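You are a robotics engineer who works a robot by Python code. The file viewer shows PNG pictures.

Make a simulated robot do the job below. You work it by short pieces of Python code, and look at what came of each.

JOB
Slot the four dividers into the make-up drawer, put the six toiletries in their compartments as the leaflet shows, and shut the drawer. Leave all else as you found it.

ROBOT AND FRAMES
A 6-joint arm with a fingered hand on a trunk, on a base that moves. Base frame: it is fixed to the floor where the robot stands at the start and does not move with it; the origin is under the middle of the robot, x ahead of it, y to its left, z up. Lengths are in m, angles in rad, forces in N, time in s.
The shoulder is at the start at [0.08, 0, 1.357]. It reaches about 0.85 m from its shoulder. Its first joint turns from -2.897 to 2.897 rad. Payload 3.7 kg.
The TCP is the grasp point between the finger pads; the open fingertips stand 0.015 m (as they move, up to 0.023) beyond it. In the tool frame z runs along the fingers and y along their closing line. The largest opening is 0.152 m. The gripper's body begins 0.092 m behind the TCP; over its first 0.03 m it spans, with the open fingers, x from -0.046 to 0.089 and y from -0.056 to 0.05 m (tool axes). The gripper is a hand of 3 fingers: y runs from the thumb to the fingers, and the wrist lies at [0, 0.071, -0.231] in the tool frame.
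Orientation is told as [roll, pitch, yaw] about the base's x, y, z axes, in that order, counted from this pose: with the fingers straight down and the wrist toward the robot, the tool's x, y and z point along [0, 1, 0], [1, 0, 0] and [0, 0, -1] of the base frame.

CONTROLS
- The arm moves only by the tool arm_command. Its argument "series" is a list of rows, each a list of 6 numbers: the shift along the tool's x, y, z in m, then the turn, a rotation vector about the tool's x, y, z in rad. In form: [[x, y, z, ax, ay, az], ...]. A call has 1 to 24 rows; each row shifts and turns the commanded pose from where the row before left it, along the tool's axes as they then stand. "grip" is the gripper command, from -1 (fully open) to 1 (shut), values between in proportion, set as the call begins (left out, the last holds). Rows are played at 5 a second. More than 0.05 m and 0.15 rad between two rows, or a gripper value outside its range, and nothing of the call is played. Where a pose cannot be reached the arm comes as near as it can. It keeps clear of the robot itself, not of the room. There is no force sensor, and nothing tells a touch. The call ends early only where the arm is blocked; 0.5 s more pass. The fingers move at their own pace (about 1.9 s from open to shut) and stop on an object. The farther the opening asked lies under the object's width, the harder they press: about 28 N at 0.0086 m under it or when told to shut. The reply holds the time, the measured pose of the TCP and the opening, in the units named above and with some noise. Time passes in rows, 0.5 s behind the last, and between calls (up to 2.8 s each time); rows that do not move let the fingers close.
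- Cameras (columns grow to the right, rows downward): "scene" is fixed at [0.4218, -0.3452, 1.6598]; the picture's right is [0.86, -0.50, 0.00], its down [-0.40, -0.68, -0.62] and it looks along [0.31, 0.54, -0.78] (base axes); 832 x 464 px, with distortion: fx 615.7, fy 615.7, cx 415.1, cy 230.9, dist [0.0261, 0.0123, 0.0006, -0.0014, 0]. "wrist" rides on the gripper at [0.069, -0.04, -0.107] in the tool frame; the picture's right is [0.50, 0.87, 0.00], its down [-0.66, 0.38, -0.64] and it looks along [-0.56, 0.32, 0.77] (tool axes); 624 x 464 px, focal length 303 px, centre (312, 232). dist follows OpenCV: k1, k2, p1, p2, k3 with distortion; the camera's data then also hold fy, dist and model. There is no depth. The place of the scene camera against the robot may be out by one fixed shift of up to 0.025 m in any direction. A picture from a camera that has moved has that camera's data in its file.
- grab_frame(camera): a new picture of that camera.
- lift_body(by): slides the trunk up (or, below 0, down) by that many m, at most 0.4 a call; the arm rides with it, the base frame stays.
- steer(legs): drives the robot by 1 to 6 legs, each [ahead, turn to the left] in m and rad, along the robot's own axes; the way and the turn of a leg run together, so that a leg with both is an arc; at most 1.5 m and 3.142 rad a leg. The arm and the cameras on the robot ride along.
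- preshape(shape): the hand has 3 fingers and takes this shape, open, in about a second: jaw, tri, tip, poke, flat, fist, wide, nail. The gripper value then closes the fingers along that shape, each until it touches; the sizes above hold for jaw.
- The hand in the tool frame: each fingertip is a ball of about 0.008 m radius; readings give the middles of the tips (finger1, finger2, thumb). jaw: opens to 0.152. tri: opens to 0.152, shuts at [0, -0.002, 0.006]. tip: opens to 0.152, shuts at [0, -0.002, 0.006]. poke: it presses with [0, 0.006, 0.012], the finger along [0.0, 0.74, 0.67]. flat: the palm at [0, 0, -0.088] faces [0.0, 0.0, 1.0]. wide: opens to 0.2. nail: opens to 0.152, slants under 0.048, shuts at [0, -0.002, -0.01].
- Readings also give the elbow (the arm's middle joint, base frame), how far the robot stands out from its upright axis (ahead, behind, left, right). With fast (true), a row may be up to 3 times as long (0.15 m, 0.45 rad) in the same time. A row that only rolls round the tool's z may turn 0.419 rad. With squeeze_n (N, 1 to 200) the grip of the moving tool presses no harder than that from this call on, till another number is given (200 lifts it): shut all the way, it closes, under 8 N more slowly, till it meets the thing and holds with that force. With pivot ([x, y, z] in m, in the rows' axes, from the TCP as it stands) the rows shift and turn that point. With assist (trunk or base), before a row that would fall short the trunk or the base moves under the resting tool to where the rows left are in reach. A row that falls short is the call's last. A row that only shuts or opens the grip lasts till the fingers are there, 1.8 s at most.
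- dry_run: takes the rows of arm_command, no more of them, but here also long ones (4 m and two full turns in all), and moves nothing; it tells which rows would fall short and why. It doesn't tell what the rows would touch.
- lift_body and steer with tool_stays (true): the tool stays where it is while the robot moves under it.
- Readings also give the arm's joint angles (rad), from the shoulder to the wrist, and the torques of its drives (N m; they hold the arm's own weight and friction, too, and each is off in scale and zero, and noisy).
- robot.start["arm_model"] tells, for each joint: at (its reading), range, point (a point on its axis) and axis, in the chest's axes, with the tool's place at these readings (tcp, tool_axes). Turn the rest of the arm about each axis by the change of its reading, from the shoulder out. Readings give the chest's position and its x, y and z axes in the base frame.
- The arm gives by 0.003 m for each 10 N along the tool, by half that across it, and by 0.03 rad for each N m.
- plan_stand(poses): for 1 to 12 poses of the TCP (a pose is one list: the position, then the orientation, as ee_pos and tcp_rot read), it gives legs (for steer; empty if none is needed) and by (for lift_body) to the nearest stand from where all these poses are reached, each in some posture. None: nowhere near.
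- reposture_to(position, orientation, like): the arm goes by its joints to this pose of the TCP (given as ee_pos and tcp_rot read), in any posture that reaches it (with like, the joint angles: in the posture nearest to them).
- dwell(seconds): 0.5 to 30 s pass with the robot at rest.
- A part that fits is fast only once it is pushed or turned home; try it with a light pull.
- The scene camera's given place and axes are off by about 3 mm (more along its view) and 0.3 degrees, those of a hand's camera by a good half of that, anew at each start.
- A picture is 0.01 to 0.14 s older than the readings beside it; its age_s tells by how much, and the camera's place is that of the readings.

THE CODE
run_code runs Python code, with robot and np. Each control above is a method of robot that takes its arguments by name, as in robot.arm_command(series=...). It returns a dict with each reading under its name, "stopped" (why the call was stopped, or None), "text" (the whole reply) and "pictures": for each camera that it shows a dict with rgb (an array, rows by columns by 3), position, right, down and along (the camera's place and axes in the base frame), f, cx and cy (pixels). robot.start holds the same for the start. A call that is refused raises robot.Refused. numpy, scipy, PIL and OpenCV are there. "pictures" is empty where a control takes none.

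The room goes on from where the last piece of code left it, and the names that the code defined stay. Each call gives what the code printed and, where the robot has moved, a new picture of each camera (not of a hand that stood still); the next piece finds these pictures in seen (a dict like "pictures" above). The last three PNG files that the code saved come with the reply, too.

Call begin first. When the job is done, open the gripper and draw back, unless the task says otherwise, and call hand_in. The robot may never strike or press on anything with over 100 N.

Request:
begin()

```text
The code runs in /workdir/runs/start0.
time_s: 0.0
ee_pos: [0.46, 0.3842, 1.0076]
tcp_rot: [0.0, -0.001, 0.001]
gripper_width: 0.1516
shape: jaw
fingertips: [[0.0731, 0.0417, 0.0058], [-0.0723, 0.0417, 0.0062], [-0.0001, -0.0843, 0.0057]]
joint angles: [-0.707, 1.356, 0.0, 0.04, 0.461, -1.925, 0.75]
joint torques: [1.1, 19.69, -1.13, 3.91, 0.31, -0.55, 0.06]
elbow: [0.3384, 0.2212, 1.3174]
trunk travel left (down, up): [-0.718, 0.122]
robot x, y, heading: [0.0024, 0.0029, 0.005]
stands out: [0.593, 0.268, 0.481, 0.304]
chest position: [-0.0015, 0.0007, 1.3581]
chest axes: [[1.0, 0.0, 0.0], [0.0, 1.0, -0.0001], [0.0, 0.0001, 1.0]]
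at 0 s; pictures: scene, wrist
```

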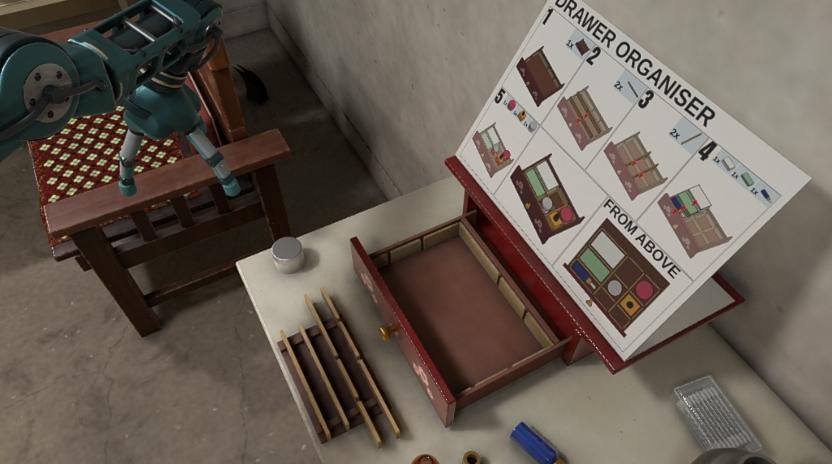

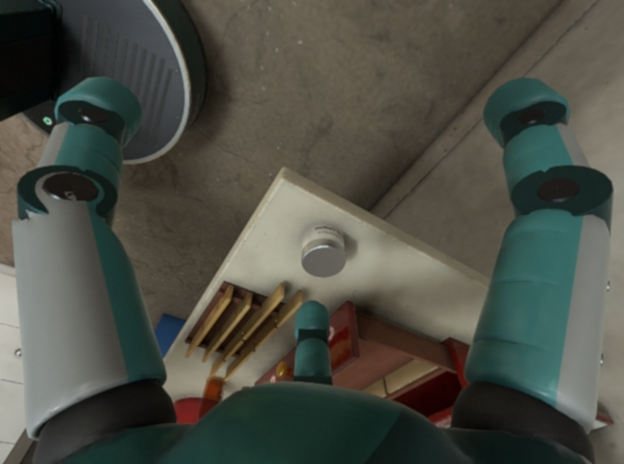

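```python
from PIL import Image
import cv2
s=robot.start
print(s.keys())
print(s['arm_model'])
for k,p in s['pictures'].items():
    print(k,{a:b for a,b in p.items() if a!='rgb'})
def save(rgb,name,box=None,scale=1):
    im=Image.fromarray(np.asarray(rgb).astype(np.uint8))
    if box: im=im.crop(box)
    im=im.resize((int(im.width*scale),int(im.height*scale)),Image.BICUBIC)
    im.save(name)
save(s['pictures']['scene']['rgb'],'a.png',(440,0,832,380),3.5)
save(s['pictures']['scene']['rgb'],'b.png',(220,170,620,464),3.5)
```

```text
dict_keys(['stopped', 'text', 'time_s', 'ee_pos', 'tcp_rot', 'gripper_width', 'shape', 'fingertips', 'joint angles', 'joint torques', 'elbow', 'trunk travel left (down, up)', 'robot x, y, heading', 'stands out', 'chest position', 'chest axes', 'pictures', 'arm_model'])
{'at': [-0.70703, 1.35542, 0.0, 0.03997, 0.46164, -1.92597, 0.75067], 'range': [[-2.86234, 2.86234], [-1.15192, 2.16421], [0.0, 0.0], [0.03491, 2.56563], [-2.86234, 2.86234], [-2.00713, 0.95993], [-3.00197, 3.00197]], 'point': [[0.08, -0.0002, 0.0983], [0.08, -0.0002, 0.0001], [0.156, 0.0648, -0.0218], [0.3391, 0.2213, -0.0386], [0.3972, 0.2709, -0.0877], [0.5304, 0.3847, -0.1187], [0.4854, 0.3847, -0.1724]], 'axis': [[0.0, 0.0001, -1.0], [0.6496, -0.7603, -0.0001], [0.0, 0.0, 0.0], [0.6496, -0.7603, -0.0001], [0.7486, 0.6397, -0.1744], [0.5226, -0.7311, -0.4386], [-0.6429, 0.0, -0.766]], 'slides': [False, False, False, False, False, False, False], 'tcp': [0.4597, 0.3847, -0.3493], 'tool_axes': [[-0.0001, 1.0, 0.0], [1.0, 0.0001, -0.0001], [-0.0001, 0.0, -1.0]]}
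scene {'position': array([ 0.4218, -0.3452,  1.6598]), 'right': array([ 0.8635, -0.5043,  0.    ]), 'down': array([-0.3958, -0.6777, -0.6198]), 'along': array([ 0.3126,  0.5352, -0.7848]), 'f': 615.7, 'cx': 415.1, 'cy': 230.9, 'fy': 615.7, 'dist': array([ 0.0261,  0.0123,  0.0006, -0.0014,  0.    ]), 'model': 'radial', 'age_s': 0.069}
wrist {'position': array([0.4203, 0.4533, 1.1145]), 'right': array([ 8.659e-01,  5.003e-01, -2.000e-04]), 'down': array([ 0.3826, -0.6619,  0.6445]), 'along': array([ 0.3223, -0.5582, -0.7645]), 'f': 303.0, 'cx': 312.0, 'cy': 232.0, 'age_s': 0.023}
at 0 s; pictures: a.png, b.png
```

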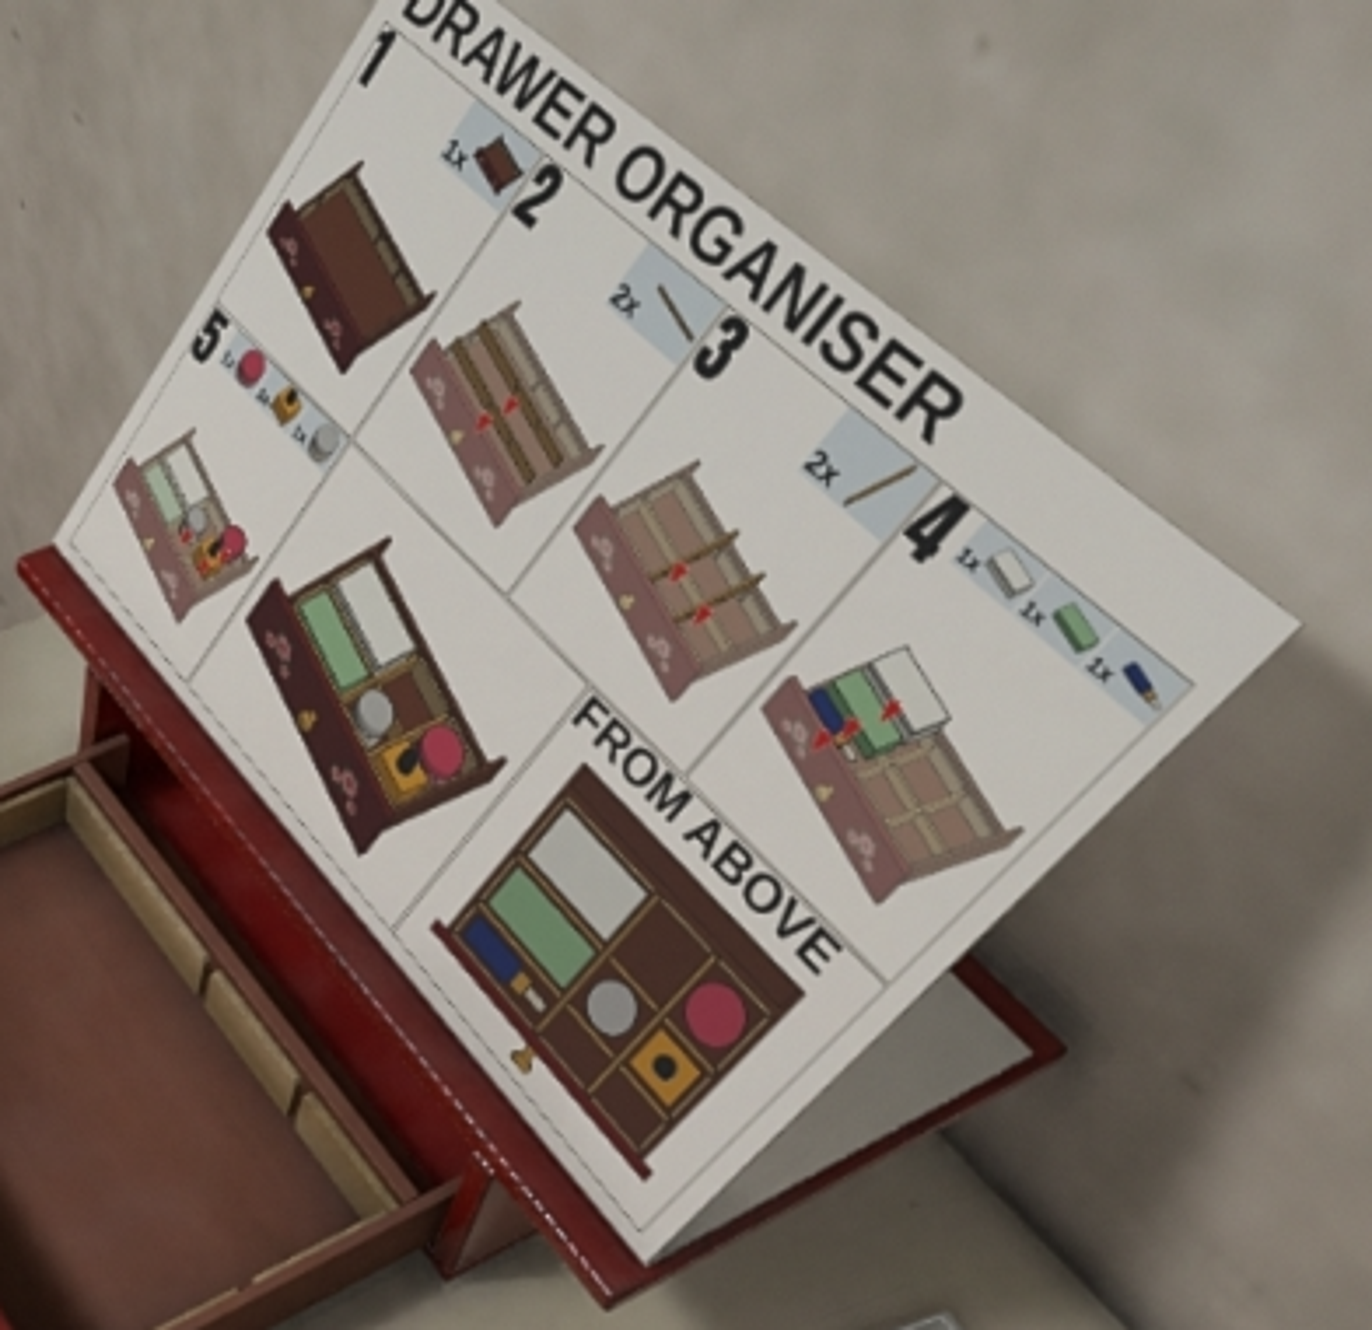

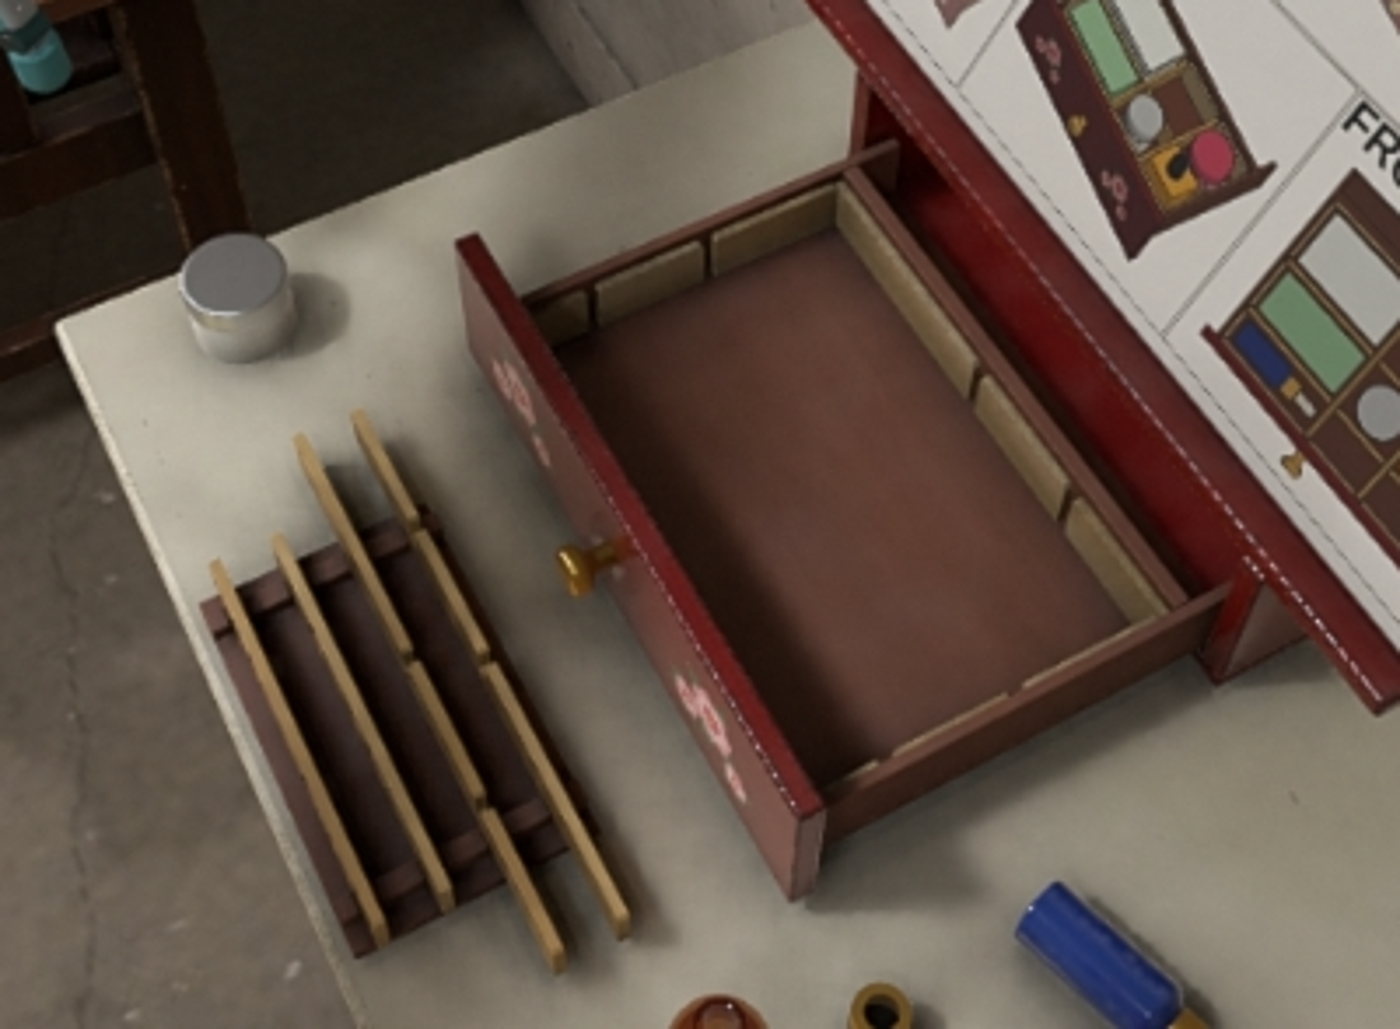

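```python
from scipy.spatial.transform import Rotation as Rot
np.set_printoptions(precision=4,suppress=True,linewidth=160)
def ray(p,u,v):
    f=p['f'];fy=p.get('fy',f)
    if 'dist' in p and p['dist'] is not None:
        K=np.array([[f,0,p['cx']],[0,fy,p['cy']],[0,0,1.]])
        x,y=cv2.undistortPoints(np.array([[[u,v]]],float),K,np.array(p['dist'],float))[0,0]
    else: x,y=(u-p['cx'])/f,(v-p['cy'])/fy
    d=np.array(p['along'])+x*np.array(p['right'])+y*np.array(p['down'])
    return np.array(p['position'],float),d/np.linalg.norm(d)
def proj(p,X):
    X=np.atleast_2d(X)-np.array(p['position'])
    z=X@np.array(p['along']);x=X@np.array(p['right'])/z;y=X@np.array(p['down'])/z
    if 'dist' in p and p['dist'] is not None:
        k1,k2,p1,p2,k3=p['dist'];r2=x*x+y*y;q=1+k1*r2+k2*r2*r2+k3*r2**3
        x,y=x*q+2*p1*x*y+p2*(r2+2*x*x),y*q+p1*(r2+2*y*y)+2*p2*x*y
    return np.stack([p['cx']+p['f']*x,p['cy']+p.get('fy',p['f'])*y],-1)
def onz(p,u,v,z):
    o,d=ray(p,u,v);return o+d*(z-o[2])/d[2]
def tri(*obs):
    A=np.zeros((3,3));b=np.zeros(3);rs=[]
    for p,u,v in obs:
        o,d=ray(p,u,v);M=np.eye(3)-np.outer(d,d);A+=M;b+=M@o;rs.append((o,M))
    X=np.linalg.solve(A,b)
    return X,np.array([np.linalg.norm(M@(X-o)) for o,M in rs])
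S0=s['pictures']['scene'];W0=s['pictures']['wrist']
print(tri((S0,236,261),(W0,283,167)))
print(tri((S0,287,248),(W0,323,258)))
print(tri((S0,353,238),(W0,349,302)))
print(tri((S0,322,288),(W0,302,292)))
R0=np.array([[0,1,0],[1,0,0],[0,0,-1.]]).T
def Rof(rpy): return Rot.from_euler('xyz',rpy).as_matrix()@R0
def rpy_of(R): return Rot.from_matrix(R@R0.T).as_euler('xyz')
print(s['text'])
```

```text
(array([0.467 , 0.3103, 0.8363]), array([0.0017, 0.0017]))
(array([0.5434, 0.2582, 0.8826]), array([0.0031, 0.0031]))
(array([0.6254, 0.2115, 0.8876]), array([0.0121, 0.0121]))
(array([0.5627, 0.1751, 0.8631]), array([0.0032, 0.0032]))
time_s: 0.0
ee_pos: [0.46, 0.3842, 1.0076]
tcp_rot: [0.0, -0.001, 0.001]
gripper_width: 0.1516
shape: jaw
fingertips: [[0.0731, 0.0417, 0.0058], [-0.0723, 0.0417, 0.0062], [-0.0001, -0.0843, 0.0057]]
joint angles: [-0.707, 1.356, 0.0, 0.04, 0.461, -1.925, 0.75]
joint torques: [1.1, 19.69, -1.13, 3.91, 0.31, -0.55, 0.06]
elbow: [0.3384, 0.2212, 1.3174]
trunk travel left (down, up): [-0.718, 0.122]
robot x, y, heading: [0.0024, 0.0029, 0.005]
stands out: [0.593, 0.268, 0.481, 0.304]
chest position: [-0.0015, 0.0007, 1.3581]
chest axes: [[1.0, 0.0, 0.0], [0.0, 1.0, -0.0001], [0.0, 0.0001, 1.0]]
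at 0 s; pictures: none, as the robot has not moved
```

```python
def b2s(u,v): return 220+u/3.5,170+v/3.5
for n,(u,v),z in [('corner',(58,322),.83),('edge',(360,1020),.83),('front bot R',(797,900),.832),('front top R',(812,812),.9),('front top L',(468,240),.9),
  ('floor BL',(836,228),.84),('case bot',(1218,682),.83),('rack',(358,955),.83),('rack',(203,605),.84),('rack',(430,510),.84),
  ('d1',(216,565),.87),('d1',(380,930),.87),('d2',(280,540),.87),('d2',(446,895),.87),('d3',(300,438),.87),('d3',(556,955),.87),('d4',(360,413),.87),('d4',(622,922),.87),('knob',(575,570),.865),('blue',(1090,950),.845),('x',(720,1010),.9),('y',(880,1005),.88)]:
    print(n,onz(S0,*b2s(u,v),z))
for n,(u,v),z in [('case top fl',(446,160),.92),('case top fr',(614,373),.92),('case top br',(744,299),.92),('box',(715,415),.85)]:
    print(n,onz(S0,u,v,z))
```

```text
corner [0.4657 0.3126 0.83  ]
edge [ 0.4518 -0.0528  0.83  ]
front bot R [ 0.6179 -0.098   0.832 ]
front top R [ 0.624  -0.0933  0.9   ]
front top L [0.6343 0.208  0.9   ]
floor BL [0.8075 0.1688 0.84  ]
case bot [ 0.8197 -0.1076  0.83  ]
rack [ 0.4614 -0.0301  0.83  ]
rack [0.4668 0.1339 0.84  ]
rack [0.5697 0.1269 0.84  ]
d1 [0.4768 0.1308 0.87  ]
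d1 [ 0.4704 -0.041   0.87  ]
d2 [0.5043 0.1283 0.87  ]
d2 [ 0.4971 -0.0416  0.87  ]
d3 [0.5318 0.17   0.87  ]
d3 [ 0.5219 -0.082   0.87  ]
d4 [0.5595 0.1686 0.87  ]
d4 [ 0.5487 -0.0836  0.87  ]
knob [0.6045 0.0564 0.865 ]
blue [ 0.7004 -0.1738  0.845 ]
x [ 0.5582 -0.1375  0.9   ]
y [ 0.6119 -0.1593  0.88  ]
case top fl [0.8382 0.2644 0.92  ]
case top fr [ 0.8205 -0.172   0.92  ]
case top br [ 1.0529 -0.1775  0.92  ]
box [ 0.9342 -0.2694  0.85  ]
at 0 s; pictures: none, as the robot has not moved
```

```python
from scipy.optimize import least_squares
AM=s['arm_model'];Q0=np.array(AM['at']);PT=np.array(AM['point']);AX=np.array(AM['axis']);RG=np.array(AM['range'])
T0=np.eye(4);T0[:3,3]=AM['tcp'];T0[:3,:3]=np.array(AM['tool_axes']).T
JI=[0,1,3,4,5,6]
def fk(q,pts=False):
    T=np.eye(4);P=[]
    for i in range(7):
        P.append((T@np.r_[PT[i],1])[:3])
        if i==2: continue
        R=Rot.from_rotvec(AX[i]/np.linalg.norm(AX[i])*(q[i]-Q0[i])).as_matrix()
        M=np.eye(4);M[:3,:3]=R;M[:3,3]=PT[i]-R@PT[i];T=T@M
    T=T@T0
    return (T,np.array(P)) if pts else T
ST=dict(s)
def chestT(st=None):
    st=st or ST
    T=np.eye(4);T[:3,3]=st['chest position'];T[:3,:3]=np.array(st['chest axes']).T;return T
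def ik(p,R,q0,C=None):
    C=chestT() if C is None else C
    pc=C[:3,:3].T@(np.array(p)-C[:3,3]);Rc=C[:3,:3].T@R
    def f(x):
        q=np.zeros(7);q[JI]=x;T=fk(q)
        return np.r_[T[:3,3]-pc,0.3*Rot.from_matrix(T[:3,:3]@Rc.T).as_rotvec()]
    x0=np.clip(np.array(q0)[JI],RG[JI,0]+1e-3,RG[JI,1]-1e-3)
    r=least_squares(f,x0,bounds=(RG[JI,0],RG[JI,1]),max_nfev=60)
    q=np.zeros(7);q[JI]=r.x
    return q,np.linalg.norm(r.fun)
def ikall(p,R,C=None,n=10):
    rng=np.random.default_rng(0);out=[]
    for k in range(n):
        q0=np.array([0,0.8,0,1.0,rng.uniform(-2.8,2.8),rng.uniform(-1.9,.9),rng.uniform(-3,3)])
        q,e=ik(p,R,q0,C)
        if e<1e-3 and not any(np.abs(q-o).max()<.05 for o in out): out.append(q)
    return out
import time
t=time.time()
for bx,h in [(0.12,1.36),(0.12,1.2)]:
    C=np.eye(4);C[:3,3]=[bx,0,h]
    for yaw in [0,90,180,-90]:
        for p in [(0.52,0.04,.87),(0.75,0.04,.87)]:
            print(bx,h,yaw,p,[np.round(q,2).tolist() for q in ikall(p,Rof([0,0,np.radians(yaw)]),C,6)])
print(time.time()-t)
```

```text
0.12 1.36 0 (0.52, 0.04, 0.87) []
0.12 1.36 0 (0.75, 0.04, 0.87) []
0.12 1.36 90 (0.52, 0.04, 0.87) []
0.12 1.36 90 (0.75, 0.04, 0.87) []
0.12 1.36 180 (0.52, 0.04, 0.87) [[-0.16, -0.1, 0.0, 2.12, -0.11, -1.34, -2.99]]
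0.12 1.36 180 (0.75, 0.04, 0.87) []
0.12 1.36 -90 (0.52, 0.04, 0.87) [[0.1, 0.1, 0.0, 1.9, 0.76, -1.95, 1.79]]
0.12 1.36 -90 (0.75, 0.04, 0.87) []
0.12 1.2 0 (0.52, 0.04, 0.87) []
0.12 1.2 0 (0.75, 0.04, 0.87) []
0.12 1.2 90 (0.52, 0.04, 0.87) []
0.12 1.2 90 (0.75, 0.04, 0.87) [[-0.2, 0.99, 0.0, 0.95, -0.75, -1.97, -1.66]]
0.12 1.2 180 (0.52, 0.04, 0.87) []
0.12 1.2 180 (0.75, 0.04, 0.87) []
0.12 1.2 -90 (0.52, 0.04, 0.87) []
0.12 1.2 -90 (0.75, 0.04, 0.87) [[0.06, 0.94, 0.0, 1.04, 0.75, -1.92, 1.8]]
4.158316612243652
at 0 s; pictures: none, as the robot has not moved
```

```python
def rv(a,t): return Rot.from_rotvec(a/np.linalg.norm(a)*t).as_matrix()
def wrap(a): return (a+np.pi)%(2*np.pi)-np.pi
SH=PT[1];WT=T0[:3,:3].T@(PT[5]-T0[:3,3]);F7=T0[:3,:3].T@AX[6]
_u=PT[3]-SH;_f=PT[5]-PT[3];L1=np.linalg.norm(_u);L2=np.linalg.norm(_f)
AZ0=np.arctan2(_u[1],_u[0]);PU0=np.arcsin(_u[2]/L1);PF0=np.arcsin(_f[2]/L2)
def sang(a,b,ax):
    a=a-ax*(a@ax);b=b-ax*(b@ax);return np.arctan2(ax@np.cross(a,b),a@b)
def aik(p,R,C=None,back=False):
    C=chestT() if C is None else C
    pc=C[:3,:3].T@(np.array(p)-C[:3,3]);Rc=C[:3,:3].T@R
    w=pc+Rc@WT-SH;r=np.hypot(w[0],w[1]);d=np.linalg.norm(w)
    if d>L1+L2 or d<0.1: return []
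    out=[]
    az=np.arctan2(w[1],w[0]);el=np.arctan2(w[2],r)
    a=np.arccos(np.clip((L1*L1+d*d-L2*L2)/(2*L1*d),-1,1));b=np.arccos(np.clip((L2*L2+d*d-L1*L1)/(2*L2*d),-1,1))
    for az_,el_ in ([(az,el),(az+np.pi,np.pi-el)] if back else [(az,el)]):
        q=np.zeros(7);q[0]=wrap(Q0[0]-(az_-AZ0));pu=el_-a;pf=el_+b
        q[1]=wrap(Q0[1]+pu-PU0);q[3]=Q0[3]+(pf-pu)-(PF0-PU0)
        Ra=rv(AX[0],q[0]-Q0[0])@rv(AX[1],q[1]-Q0[1])@rv(AX[3],q[3]-Q0[3])
        f=Ra.T@Rc@F7; a5=AX[4]/np.linalg.norm(AX[4])
        ang=np.arccos(np.clip(f@a5,-1,1))
        for sg in (-1,1):
            qq=q.copy();qq[5]=sg*ang
            R6=rv(AX[5],qq[5]-Q0[5]);d5=sang(R6@AX[6],f,a5);qq[4]=wrap(Q0[4]+d5)
            Rr=(Ra@rv(a5,d5)@R6).T@Rc@T0[:3,:3].T
            qq[6]=wrap(Q0[6]+Rot.from_matrix(Rr).as_rotvec()@AX[6])
            m=min(np.min(qq[JI]-RG[JI,0]),np.min(RG[JI,1]-qq[JI]))
            out.append((m,qq))
    return sorted(out,key=lambda t:-t[0])
print(aik(s['ee_pos'],Rof(s['tcp_rot'])))
for h in [1.48,1.36,1.24]:
  for z in [0.87,0.97]:
    print('chest',h,'z',z)
    C=np.eye(4);C[:3,3]=[-0.08,0,h]
    print('    r  ',' '.join('%5.2f'%r for r in np.arange(.25,.72,.04)))
    for yaw in [0,30,60,90,120,150,165,180]:
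        row=[]
        for r in np.arange(.25,.72,.04):
            o=aik((r,0,z),Rof([0,0,np.radians(yaw)]),C)
            row.append('%5.2f'%o[0][0] if o and o[0][0]>0 else '    .')
        print('  %4d '%yaw,' '.join(row))
```

```text
[(np.float64(-0.10209467941175188), array([-0.7037,  1.1945,  0.    ,  0.4064,  0.5046, -2.1092,  0.8518])), (np.float64(-1.149294679411752), array([-0.7037,  1.1945,  0.    ,  0.4064, -2.637 ,  2.1092, -2.2899]))]
chest 1.48 z 0.87
    r    0.25  0.29  0.33  0.37  0.41  0.45  0.49  0.53  0.57  0.61  0.65  0.69
     0      .     .     .     .     .     .     .     .     .     .     .     .
    30      .     .     .  0.02  0.27     .     .     .     .     .     .     .
    60      .  0.03  0.08  0.15  0.27     .     .     .     .     .     .     .
    90   0.26  0.29  0.33  0.38  0.46  0.58     .     .     .     .     .     .
   120   0.60  0.62  0.65  0.69  0.74  0.81  0.60     .     .     .     .     .
   150   0.72  0.68  0.65  0.64  0.64  0.67  0.72  0.40     .     .     .     .
   165   0.34  0.30  0.29  0.28  0.28  0.29  0.32  0.40     .     .     .     .
   180      .     .     .     .     .     .     .     .     .     .     .     .
chest 1.48 z 0.97
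    r    0.25  0.29  0.33  0.37  0.41  0.45  0.49  0.53  0.57  0.61  0.65  0.69
     0      .     .     .     .     .     .     .     .     .     .     .     .
    30      .     .     .     .     .     .     .     .     .     .     .     .
    60      .     .     .     .     .     .  0.17     .     .     .     .     .
    90      .  0.01  0.04  0.09  0.15  0.22  0.32  0.42     .     .     .     .
   120   0.30  0.32  0.35  0.39  0.43  0.49  0.57  0.68  0.29     .     .     .
   150   0.35  0.45  0.48  0.47  0.47  0.48  0.50  0.53  0.60     .     .     .
   165   0.22  0.20  0.18  0.18  0.18  0.18  0.19  0.21  0.24     .     .     .
   180      .     .     .     .     .     .     .     .     .     .     .     .
chest 1.36 z 0.87
    r    0.25  0.29  0.33  0.37  0.41  0.45  0.49  0.53  0.57  0.61  0.65  0.69
     0      .     .     .     .     .     .     .     .     .     .     .     .
    30      .     .     .     .     .     .     .     .     .     .     .     .
    60      .     .     .     .     .     .  0.08     .     .     .     .     .
    90      .     .     .  0.04  0.09  0.16  0.26  0.42     .     .     .     .
   120   0.24  0.26  0.29  0.33  0.37  0.43  0.51  0.61  0.56     .     .     .
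   150   0.28  0.38  0.45  0.44  0.44  0.45  0.47  0.50  0.56     .     .     .
   165   0.20  0.18  0.16  0.16  0.16  0.16  0.17  0.19  0.22  0.29     .     .
   180      .     .     .     .     .     .     .     .     .     .     .     .
chest 1.36 z 0.97
    r    0.25  0.29  0.33  0.37  0.41  0.45  0.49  0.53  0.57  0.61  0.65  0.69
     0      .     .     .     .     .     .     .     .     .     .     .     .
    30      .     .     .     .     .     .     .     .     .     .     .     .
    60      .     .     .     .     .     .     .     .     .     .     .     .
    90      .     .     .     .     .     .  0.01  0.12  0.30     .     .     .
   120      .     .     .  0.04  0.10  0.17  0.25  0.34  0.46  0.52     .     .
   150      .  0.12  0.19  0.23  0.29  0.32  0.34  0.37  0.41  0.47     .     .
   165      .  0.08  0.08  0.08  0.09  0.09  0.11  0.12  0.14  0.17  0.24     .
   180      .     .     .     .     .     .     .     .     .     .     .     .
chest 1.24 z 0.87
    r    0.25  0.29  0.33  0.37  0.41  0.45  0.49  0.53  0.57  0.61  0.65  0.69
     0      .     .     .     .     .     .     .     .     .     .     .     .
    30      .     .     .     .     .     .     .     .     .     .     .     .
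    60      .     .     .     .     .     .     .     .     .     .     .     .
    90      .     .     .     .     .     .     .  0.07  0.24     .     .     .
   120      .     .     .     .  0.05  0.12  0.20  0.29  0.41  0.60     .     .
   150      .  0.07  0.11  0.16  0.22  0.29  0.32  0.35  0.39  0.45  0.31     .
   165      .  0.05  0.06  0.06  0.07  0.08  0.09  0.11  0.13  0.16  0.21     .
   180      .     .     .     .     .     .     .     .     .     .     .     .
chest 1.24 z 0.97
    r    0.25  0.29  0.33  0.37  0.41  0.45  0.49  0.53  0.57  0.61  0.65  0.69
     0      .     .     .     .     .     .     .     .     .     .     .     .
    30      .     .     .     .     .     .     .     .     .     .     .     .
    60      .     .     .     .     .     .     .     .     .     .     .     .
    90      .     .     .     .     .     .     .     .  0.03     .     .     .
   120      .     .     .     .     .     .     .  0.09  0.21  0.37     .     .
   150      .     .     .     .     .  0.01  0.11  0.22  0.30  0.35  0.43     .
   165      .     .     .     .     .  0.02  0.04  0.06  0.08  0.11  0.14     .
   180      .     .     .     .     .     .     .     .     .     .     .     .
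at 0 s; pictures: none, as the robot has not moved
```

```python
PIC={}
def upd(r):
    for k,v in r.items():
        if k not in('pictures',): ST[k]=v
    if r.get('stopped'): print('STOPPED:',r['stopped'])
    return r
def pose(): return np.array(ST['ee_pos'],float),Rof(ST['tcp_rot'])
def show():
    print('t',ST['time_s'],'ee',ST['ee_pos'],'rpy deg',np.round(np.degrees(ST['tcp_rot']),2),'w',ST['gripper_width'],'q',ST['joint angles'],'chest',ST['chest position'],'base',ST['robot x, y, heading'])
def grab(cam='wrist',name=None):
    r=upd(robot.grab_frame(camera=cam));p=r['pictures'][cam];p['ee']=pose()
    if name: PIC[name]=p
    return p
def D(*a): return Rof(np.radians(a))
def repost(p,R,like=None):
    o=aik(p,R)
    if like is None and o and o[0][0]>0: like=o[0][1]
    kw={} if like is None else {'like':[float(x) for x in like]}
    r=upd(robot.reposture_to(position=[float(x) for x in p],orientation=[float(x) for x in rpy_of(R)],**kw));show();return r
r=upd(robot.lift_body(by=0.11));show();print(r['text'])
for p,R in [((0.45,0.1,1.17),D(0,0,130)),((0.45,0.0,1.17),D(0,0,120)),((0.45,0.0,1.17),D(0,-15,120))]:
    print(aik(p,R)[:1])
```

```text
t 1.9 ee [0.4601, 0.3852, 1.1178] rpy deg [ 0.   -0.06  0.06] w 0.1516 q [-0.707, 1.353, 0.0, 0.042, 0.461, -1.925, 0.75] chest [0.0004, 0.0014, 1.4694] base [0.0024, 0.0029, 0.005]
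time_s: 1.9
ee_pos: [0.4601, 0.3852, 1.1178]
tcp_rot: [0.0, -0.001, 0.001]
gripper_width: 0.1516
shape: jaw
fingertips: [[0.0731, 0.0417, 0.0058], [-0.0723, 0.0417, 0.0062], [-0.0001, -0.0843, 0.0057]]
joint angles: [-0.707, 1.353, 0.0, 0.042, 0.461, -1.925, 0.75]
joint torques: [0.87, 19.92, -1.13, 3.54, 0.31, -0.64, 0.08]
elbow: [0.3385, 0.2204, 1.4289]
trunk travel left (down, up): [-0.828, 0.012]
robot x, y, heading: [0.0024, 0.0029, 0.005]
stands out: [0.593, 0.268, 0.48, 0.304]
chest position: [0.0004, 0.0014, 1.4694]
chest axes: [[1.0, 0.0, -0.0002], [0.0, 1.0, -0.0003], [0.0002, 0.0003, 1.0]]
[(np.float64(-0.18994454238149228), array([-0.4406,  0.5171,  0.    ,  2.1097, -0.8742, -2.1971, -2.5131]))]
[(np.float64(-0.1862795545502185), array([-0.1774,  0.4829,  0.    ,  2.1867, -0.8392, -2.1934, -2.5868]))]
[(np.float64(-0.33656610590168956), array([-0.0168,  0.5551,  0.    ,  2.0884, -0.542 , -2.3437, -2.5183]))]
at 2 s; pictures: scene, wrist
```

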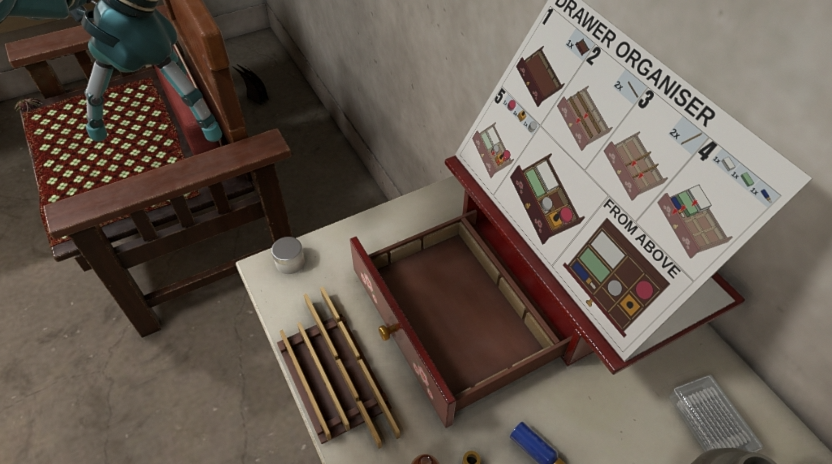

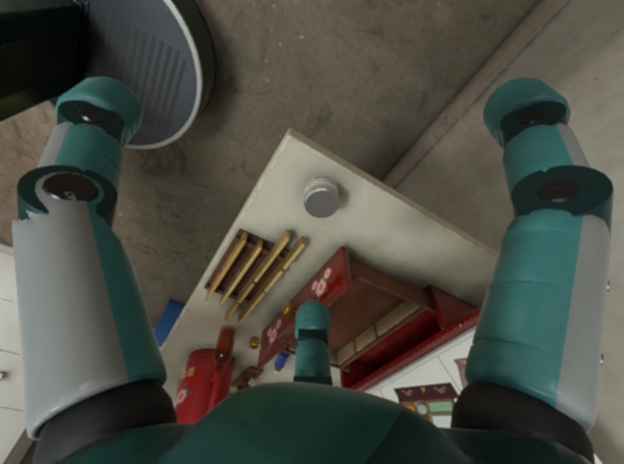

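```python
W1=seen['wrist'];W1['ee']=pose();PIC['w1']=W1;S1=seen['scene']
_p,_R=pose()
CAMR=_R.T@np.array([W1['right'],W1['down'],W1['along']]).T;CAMP=_R.T@(W1['position']-_p)
print(CAMR,CAMP)
print(tri((W0,200,402),(W1,210,352)))
def views(cam,tgt,pix=(312,170),C=None,step=15):
    cam=np.array(cam,float);d=np.array(tgt)-cam;d/=np.linalg.norm(d)
    v=CAMR@np.array([(pix[0]-312)/303,(pix[1]-232)/303,1]);v/=np.linalg.norm(v)
    ax=np.cross(v,d);Ra=rv(ax,np.arccos(v@d));out=[]
    for a in np.arange(0,360,step):
        R=rv(d,np.radians(a))@Ra;p=cam-R@CAMP;o=aik(p,R,C)
        if o and o[0][0]>0.03: out.append((o[0][0],p,R,o[0][1]))
    return out
def pv(vs):
    for i,(m,p,R,q) in enumerate(vs): print(i,round(m,2),p,np.round(np.degrees(rpy_of(R))),'toolz',np.round(R[:,2],2),'wrist',np.round(p+R@WT,2),np.round(q,2))
vs=views((0.5,0.0,1.28),(0.66,-0.1,0.83));pv(vs)
```

```text
[[ 0.5002 -0.6623 -0.5578]
 [ 0.8658  0.3839  0.3208]
 [ 0.0018 -0.6434  0.7655]] [ 0.0672 -0.0392 -0.1055]
(array([ 0.5534, -0.2475,  0.8616]), array([0.0032, 0.0032]))
0 0.1 [ 0.528  -0.0369  1.1573] [ 43.  -0. -83.] toolz [ 0.68  0.08 -0.73] wrist [ 0.38 -0.13  1.33] [ 0.4   0.28  0.    2.15  1.05 -1.91  1.41]
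1 0.31 [ 0.5262 -0.0328  1.1558] [ 46.   5. -97.] toolz [ 0.72 -0.03 -0.69] wrist [ 0.35 -0.1   1.31] [ 0.34  0.15  0.    2.26  0.92 -1.67  1.53]
2 0.24 [ 0.5255 -0.0283  1.1545] [  48.   10. -110.] toolz [ 0.74 -0.15 -0.66] wrist [ 0.33 -0.06  1.29] [ 0.23  0.04  0.    2.33  0.72 -1.4   1.7 ]
3 0.22 [ 0.526  -0.0237  1.1537] [  49.   16. -124.] toolz [ 0.72 -0.27 -0.64] wrist [ 0.32 -0.02  1.28] [ 0.08 -0.02  0.    2.35  0.42 -1.13  1.96]
4 0.25 [ 0.5276 -0.0193  1.1532] [  48.   22. -138.] toolz [ 0.68 -0.39 -0.63] wrist [0.32 0.03 1.27] [-0.1  -0.04  0.    2.32  0.   -0.96  2.35]
5 0.2 [ 0.5302 -0.0153  1.1533] [  45.   27. -153.] toolz [ 0.6  -0.49 -0.63] wrist [0.33 0.07 1.27] [-0.26  0.01  0.    2.24 -0.46 -0.95  2.8 ]
6 0.16 [ 0.5378 -0.01    1.1548] [ 35.  35. 174.] toolz [ 0.4  -0.62 -0.67] wrist [0.39 0.14 1.27] [-0.42  0.21  0.    1.99 -1.08 -1.22 -2.84]
7 0.37 [ 0.5422 -0.009   1.1562] [ 28.  36. 156.] toolz [ 0.28 -0.65 -0.71] wrist [0.42 0.16 1.28] [-0.44  0.33  0.    1.84 -1.24 -1.39 -2.63]
8 0.44 [ 0.5467 -0.0092  1.1578] [ 21.  36. 138.] toolz [ 0.17 -0.64 -0.75] wrist [0.47 0.18 1.29] [-0.43  0.46  0.    1.67 -1.34 -1.57 -2.45]
9 0.26 [ 0.5508 -0.0105  1.1596] [ 15.  34. 120.] toolz [ 0.06 -0.6  -0.8 ] wrist [0.51 0.18 1.3 ] [-0.39  0.59  0.    1.5  -1.38 -1.75 -2.28]
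10 0.09 [ 0.5544 -0.013   1.1614] [  9.  31. 104.] toolz [-0.03 -0.53 -0.85] wrist [0.55 0.17 1.32] [-0.34  0.7   0.    1.34 -1.37 -1.92 -2.11]
at 2 s; pictures: none, as the robot has not moved
```

```python
m,p,R,q=vs[7];r=repost(p,R,q);print(r['text'])
w=grab('wrist','v1');save(w['rgb'],'a.png',None,2)
```

```text
t 6.1 ee [0.5424, -0.0096, 1.1565] rpy deg [ 28.42  36.33 156.53] w 0.1516 q [-0.44, 0.339, 0.0, 1.848, -1.234, -1.395, -2.646] chest [-0.0003, -0.0005, 1.4665] base [0.0024, 0.0029, 0.005]
time_s: 6.1
ee_pos: [0.5424, -0.0096, 1.1565]
tcp_rot: [0.496, 0.634, 2.732]
gripper_width: 0.1516
shape: jaw
fingertips: [[0.0731, 0.0417, 0.0058], [-0.0723, 0.0417, 0.0062], [-0.0001, -0.0843, 0.0057]]
joint angles: [-0.44, 0.339, 0.0, 1.848, -1.234, -1.395, -2.646]
joint torques: [1.1, 11.64, -1.31, 4.18, -0.64, 1.02, 0.04]
elbow: [0.2122, 0.0611, 1.1576]
trunk travel left (down, up): [-0.828, 0.012]
robot x, y, heading: [0.0024, 0.0029, 0.005]
stands out: [0.62, 0.268, 0.304, 0.304]
chest position: [-0.0003, -0.0005, 1.4665]
chest axes: [[1.0, 0.0, 0.0], [0.0, 1.0, 0.0], [0.0, 0.0, 1.0]]
at 6 s; pictures: scene, wrist, a.png
```

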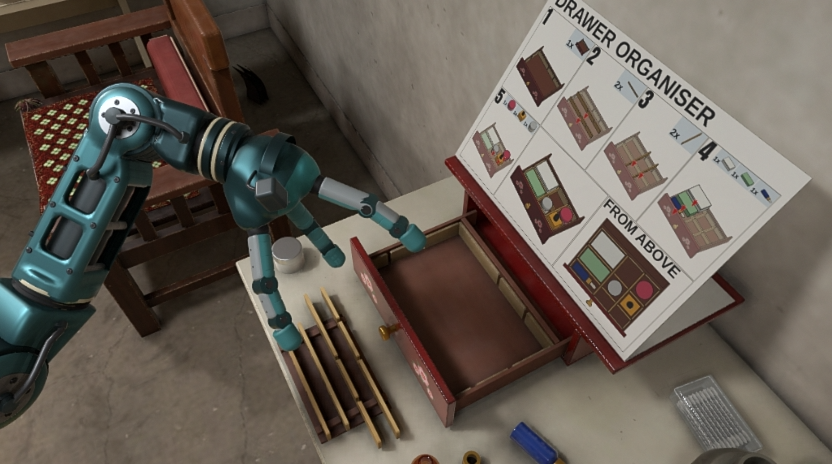

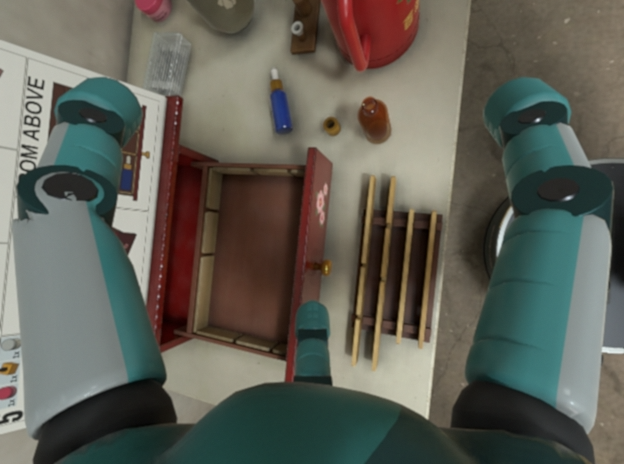

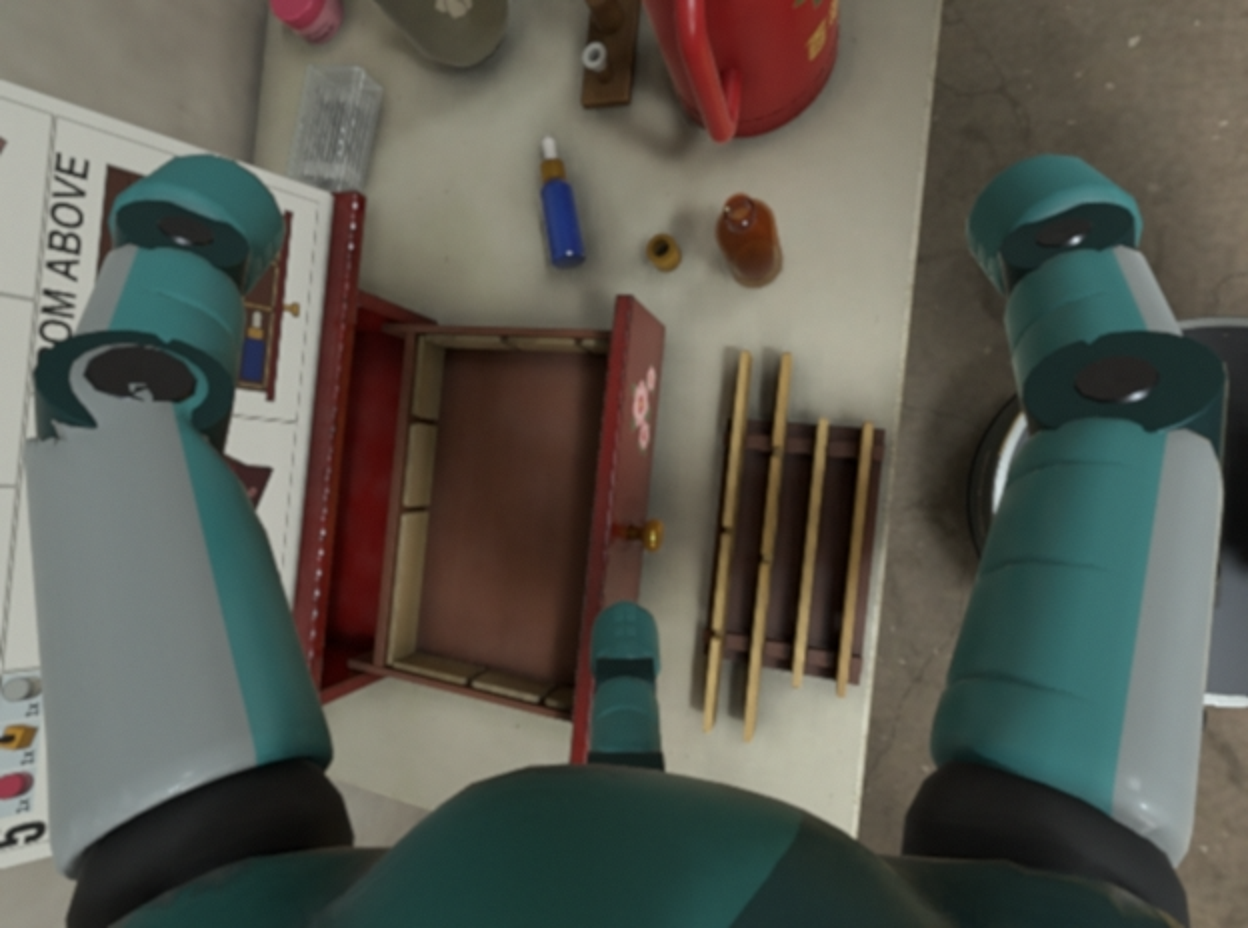

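```python
def rows_to(p0,R0_,p1,R1,step=0.04,astep=0.12,nmin=1):
    dv=Rot.from_matrix(R0_.T@R1).as_rotvec()
    n=max(nmin,int(np.ceil(np.linalg.norm(p1-p0)/step)),int(np.ceil(np.linalg.norm(dv)/astep)))
    rows=[];R=R0_.copy();dR=Rot.from_rotvec(dv/n).as_matrix()
    for i in range(n):
        rows.append(np.r_[R.T@((p1-p0)/n),dv/n].tolist());R=R@dR
    return rows
def check(p0,R0_,p1,R1,n=12):
    dv=Rot.from_matrix(R0_.T@R1).as_rotvec();ms=[];qs=[]
    for t in np.linspace(0,1,n):
        o=aik(p0+(p1-p0)*t,R0_@Rot.from_rotvec(dv*t).as_matrix())
        ms.append(o[0][0] if o else -9);qs.append(o[0][1] if o else np.zeros(7))
    jump=np.abs(np.diff(np.array(qs),axis=0)).max()
    return min(ms),jump
def move(p=None,R=None,step=0.04,astep=0.12,grip=None,force=False,quiet=False,**kw):
    p0,R0_=pose();p=p0 if p is None else np.array(p,float);R=R0_ if R is None else R
    m,j=check(p0,R0_,p,R)
    if (m<0.0 or j>1.5) and not force: raise Exception('path margin %.2f jump %.2f'%(m,j))
    rows=rows_to(p0,R0_,p,R,step,astep)
    if grip is not None: kw['grip']=grip
    for i in range(0,len(rows),24):
        r=upd(robot.arm_command(series=rows[i:i+24],**kw))
        if r.get('stopped'): break
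    if not quiet:
        p1,R1=pose();print('err mm',np.round((p1-p)*1000,1),'deg',np.round(np.degrees(Rot.from_matrix(R1@R.T).as_rotvec()),2));show()
    return r
vs=views((0.47,-0.2,1.33),(0.7,-0.5,0.83));pv(vs)
```

```text
0 0.24 [ 0.5008 -0.2649  1.2203] [  58.   -5. -112.] toolz [ 0.76 -0.36 -0.53] wrist [ 0.3  -0.25  1.35] [ 0.85  0.34  0.    2.18  1.01 -1.76  1.3 ]
1 0.31 [ 0.5016 -0.2608  1.2182] [  61.    4. -124.] toolz [ 0.74 -0.47 -0.48] wrist [ 0.29 -0.21  1.32] [ 0.78  0.22  0.    2.25  0.89 -1.49  1.42]
2 0.27 [ 0.5035 -0.2567  1.2166] [  63.   12. -136.] toolz [ 0.69 -0.58 -0.44] wrist [ 0.29 -0.17  1.3 ] [ 0.67  0.11  0.    2.29  0.71 -1.19  1.58]
3 0.27 [ 0.5063 -0.253   1.2157] [  63.   21. -148.] toolz [ 0.61 -0.67 -0.42] wrist [ 0.31 -0.13  1.29] [ 0.52  0.05  0.    2.29  0.41 -0.91  1.86]
4 0.32 [ 0.5099 -0.25    1.2155] [  61.   30. -161.] toolz [ 0.51 -0.75 -0.41] wrist [ 0.33 -0.1   1.28] [ 0.36  0.05  0.    2.25 -0.06 -0.72  2.33]
5 0.24 [ 0.514  -0.2478  1.2161] [  57.   38. -176.] toolz [ 0.4  -0.81 -0.43] wrist [ 0.37 -0.07  1.27] [ 0.23  0.1   0.    2.16  2.52  0.72 -0.25]
6 0.09 [ 0.5184 -0.2465  1.2173] [ 48.  45. 167.] toolz [ 0.29 -0.84 -0.47] wrist [ 0.4  -0.04  1.28] [0.13 0.19 0.   2.05 2.12 0.87 0.17]
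7 0.32 [ 0.5227 -0.2463  1.2192] [ 37.  50. 146.] toolz [ 0.18 -0.84 -0.52] wrist [ 0.44 -0.03  1.29] [ 0.08  0.31  0.    1.92 -1.27 -1.06 -2.68]
8 0.52 [ 0.5267 -0.2472  1.2216] [ 23.  51. 124.] toolz [ 0.07 -0.81 -0.58] wrist [ 0.49 -0.02  1.3 ] [ 0.06  0.44  0.    1.78 -1.4  -1.27 -2.48]
9 0.54 [ 0.5301 -0.2492  1.2243] [  9.  48. 101.] toolz [-0.01 -0.76 -0.65] wrist [ 0.52 -0.03  1.32] [ 0.06  0.57  0.    1.63 -1.47 -1.47 -2.31]
10 0.34 [ 0.5326 -0.252   1.2271] [-1. 43. 82.] toolz [-0.08 -0.68 -0.73] wrist [ 0.56 -0.04  1.35] [ 0.09  0.69  0.    1.48 -1.49 -1.67 -2.16]
11 0.15 [ 0.5341 -0.2555  1.2299] [-8. 36. 65.] toolz [-0.11 -0.59 -0.8 ] wrist [ 0.58 -0.07  1.37] [ 0.13  0.81  0.    1.35 -1.47 -1.86 -2.01]
at 6 s; pictures: none, as the robot has not moved
```

```python
m,p,R,q=vs[8]
move(pose()[0]+[0,0,0.07],R)
move(p+[0,0.03,0.02],R)
w=grab('wrist','v2');save(w['rgb'],'a.png',None,2)
```

```text
err mm [-0.5  0.1 -0.7] deg [-0.51 -0.05 -0.81]
t 7.5 ee [0.5419, -0.0095, 1.2258] rpy deg [ 23.2   51.22 123.13] w 0.1516 q [-0.471, 0.623, 0.0, 1.447, -1.717, -1.714, -2.334] chest [0.0002, -0.0001, 1.4665] base [0.0024, 0.0029, 0.005]
err mm [ 2.5  3.7 -2.4] deg [0.45 0.15 0.44]
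t 9.3 ee [0.5292, -0.2135, 1.2392] rpy deg [ 22.63  50.31 123.93] w 0.1516 q [-0.021, 0.466, 0.0, 1.813, -1.424, -1.339, -2.539] chest [-0.0001, 0.0, 1.4665] base [0.0024, 0.0029, 0.005]
at 9 s; pictures: scene, wrist, a.png
```

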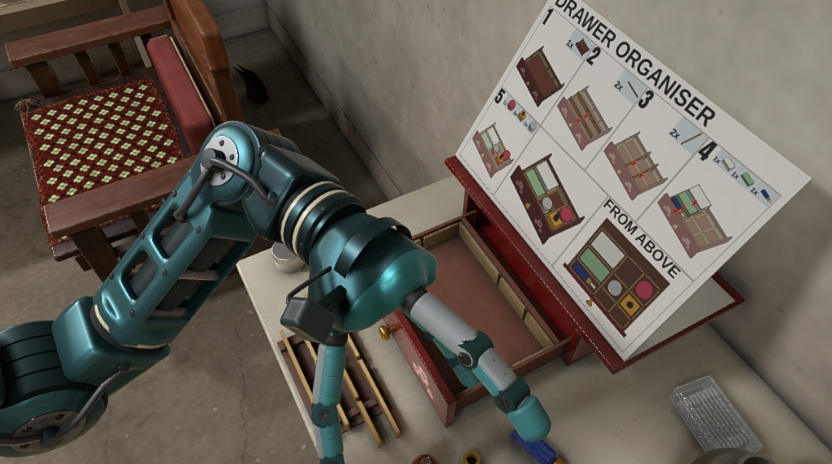

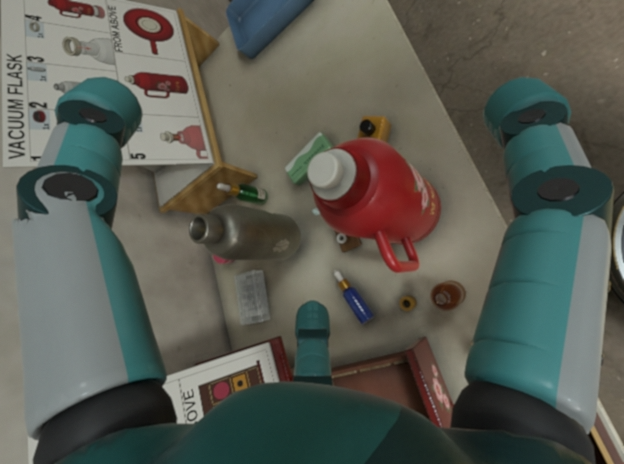

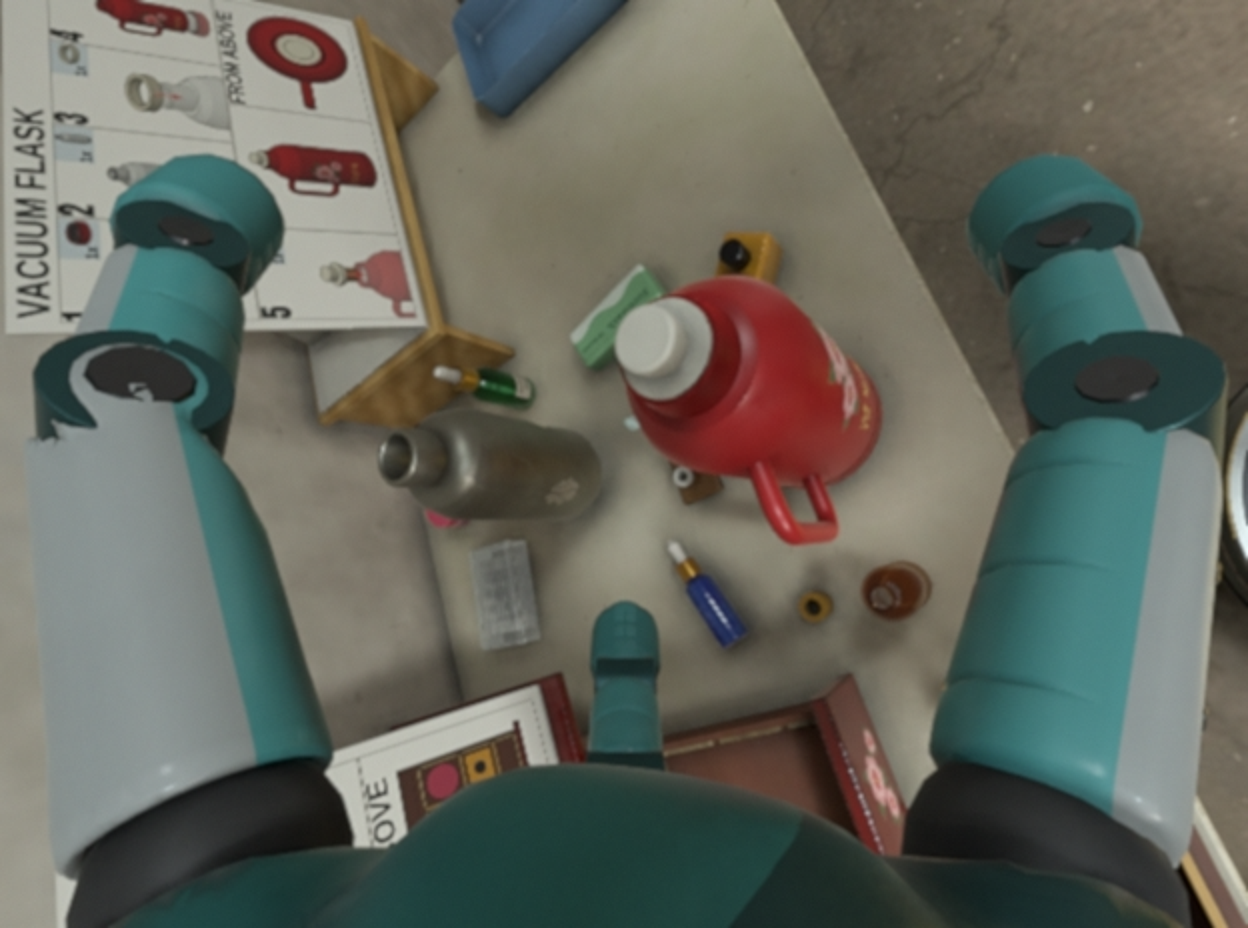

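```python
V1=PIC['v1'];V2=PIC['v2'];show()
for n,(u,v),z in [('flask base',(805,410),.84),('steel base',(550,475),.84),('perfume',(748,262),.86),('green',(618,315),.855),('green dropper',(520,392),.84),('swab',(507,595),.86),('pink',(447,510),.87),('blue',(715,610),.845),('edge',(778,0),.83),('edge',(1010,440),.83),('stand',(512,354),.83),('stand',(437,88),.83)]:
    print(n,onz(V2,u/2,v/2,z))
for z in [1.05,1.1,1.15,1.2]: print(z,onz(V2,650/2,340/2,z),onz(V2,398/2,458/2,z))
vs=views((0.36,-0.42,1.36),(0.72,-0.48,0.83));pv(vs)
```

```text
t 9.3 ee [0.5292, -0.2135, 1.2392] rpy deg [ 22.63  50.31 123.93] w 0.1516 q [-0.021, 0.466, 0.0, 1.813, -1.424, -1.339, -2.539] chest [-0.0001, 0.0, 1.4665] base [0.0024, 0.0029, 0.005]
flask base [ 0.5695 -0.3101  0.84  ]
steel base [ 0.8434 -0.377   0.84  ]
perfume [ 0.5557 -0.4477  0.86  ]
green [ 0.6923 -0.4832  0.855 ]
green dropper [ 0.8481 -0.4843  0.84  ]
swab [ 0.9315 -0.2737  0.86  ]
pink [ 0.9762 -0.3922  0.87  ]
blue [ 0.7128 -0.1831  0.845 ]
edge [ 0.4341 -0.6786  0.83  ]
edge [ 0.4492 -0.2218  0.83  ]
stand [ 0.8499 -0.5395  0.83  ]
stand [ 0.8337 -0.9635  0.83  ]
1.05 [ 0.5916 -0.3324  1.05  ] [ 0.8237 -0.368   1.05  ]
1.1 [ 0.5714 -0.305   1.1   ] [ 0.7648 -0.3346  1.1   ]
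1.15 [ 0.5512 -0.2775  1.15  ] [ 0.7059 -0.3012  1.15  ]
1.2 [ 0.531 -0.25   1.2  ] [ 0.6469 -0.2678  1.2   ]
0 0.43 [ 0.4271 -0.4158  1.2474] [ 29.  48. 177.] toolz [ 0.63 -0.52 -0.58] wrist [ 0.24 -0.29  1.33] [ 1.08  0.31  0.    2.13  0.8  -1.    2.33]
1 0.27 [ 0.4309 -0.4144  1.2498] [ 16.  47. 155.] toolz [ 0.52 -0.55 -0.65] wrist [ 0.27 -0.27  1.35] [ 0.96  0.33  0.    2.18  0.37 -1.    2.74]
2 0.05 [ 0.4386 -0.4152  1.2551] [ -3.  38. 117.] toolz [ 0.32 -0.52 -0.79] wrist [ 0.34 -0.24  1.39] [ 0.76  0.5   0.    2.12 -0.3  -1.28 -2.95]
3 0.24 [ 0.442  -0.4173  1.2577] [ -8.  30. 102.] toolz [ 0.24 -0.46 -0.85] wrist [ 0.37 -0.25  1.42] [ 0.71  0.62  0.    2.   -0.51 -1.45 -2.76]
4 0.39 [ 0.4447 -0.4205  1.2599] [-10.  22.  89.] toolz [ 0.17 -0.38 -0.91] wrist [ 0.41 -0.27  1.44] [ 0.69  0.74  0.    1.85 -0.66 -1.62 -2.59]
5 0.24 [ 0.4466 -0.4244  1.2616] [-10.  14.  76.] toolz [ 0.12 -0.27 -0.96] wrist [ 0.44 -0.3   1.47] [ 0.69  0.86  0.    1.66 -0.74 -1.77 -2.43]
6 0.1 [ 0.4476 -0.4289  1.2628] [-9.  5. 64.] toolz [ 0.1  -0.15 -0.98] wrist [ 0.46 -0.33  1.48] [ 0.72  0.98  0.    1.45 -0.76 -1.91 -2.25]
7 0.22 [ 0.4178 -0.4306  1.2428] [  60.   26. -113.] toolz [ 0.88 -0.14 -0.45] wrist [ 0.19 -0.46  1.32] [ 1.34  0.63  0.    1.49  1.62 -1.79  1.22]
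8 0.46 [ 0.4189 -0.426   1.243 ] [  56.   34. -127.] toolz [ 0.85 -0.26 -0.46] wrist [ 0.19 -0.41  1.31] [ 1.32  0.5   0.    1.7   1.56 -1.55  1.43]
9 0.68 [ 0.4209 -0.4218  1.2439] [  50.   41. -143.] toolz [ 0.79 -0.37 -0.49] wrist [ 0.19 -0.37  1.31] [ 1.27  0.4   0.    1.88  1.41 -1.32  1.67]
10 0.54 [ 0.4237 -0.4184  1.2454] [  41.   46. -162.] toolz [ 0.72 -0.45 -0.53] wrist [ 0.21 -0.33  1.32] [ 1.19  0.33  0.    2.03  1.17 -1.13  1.96]
at 9 s; pictures: none, as the robot has not moved
```

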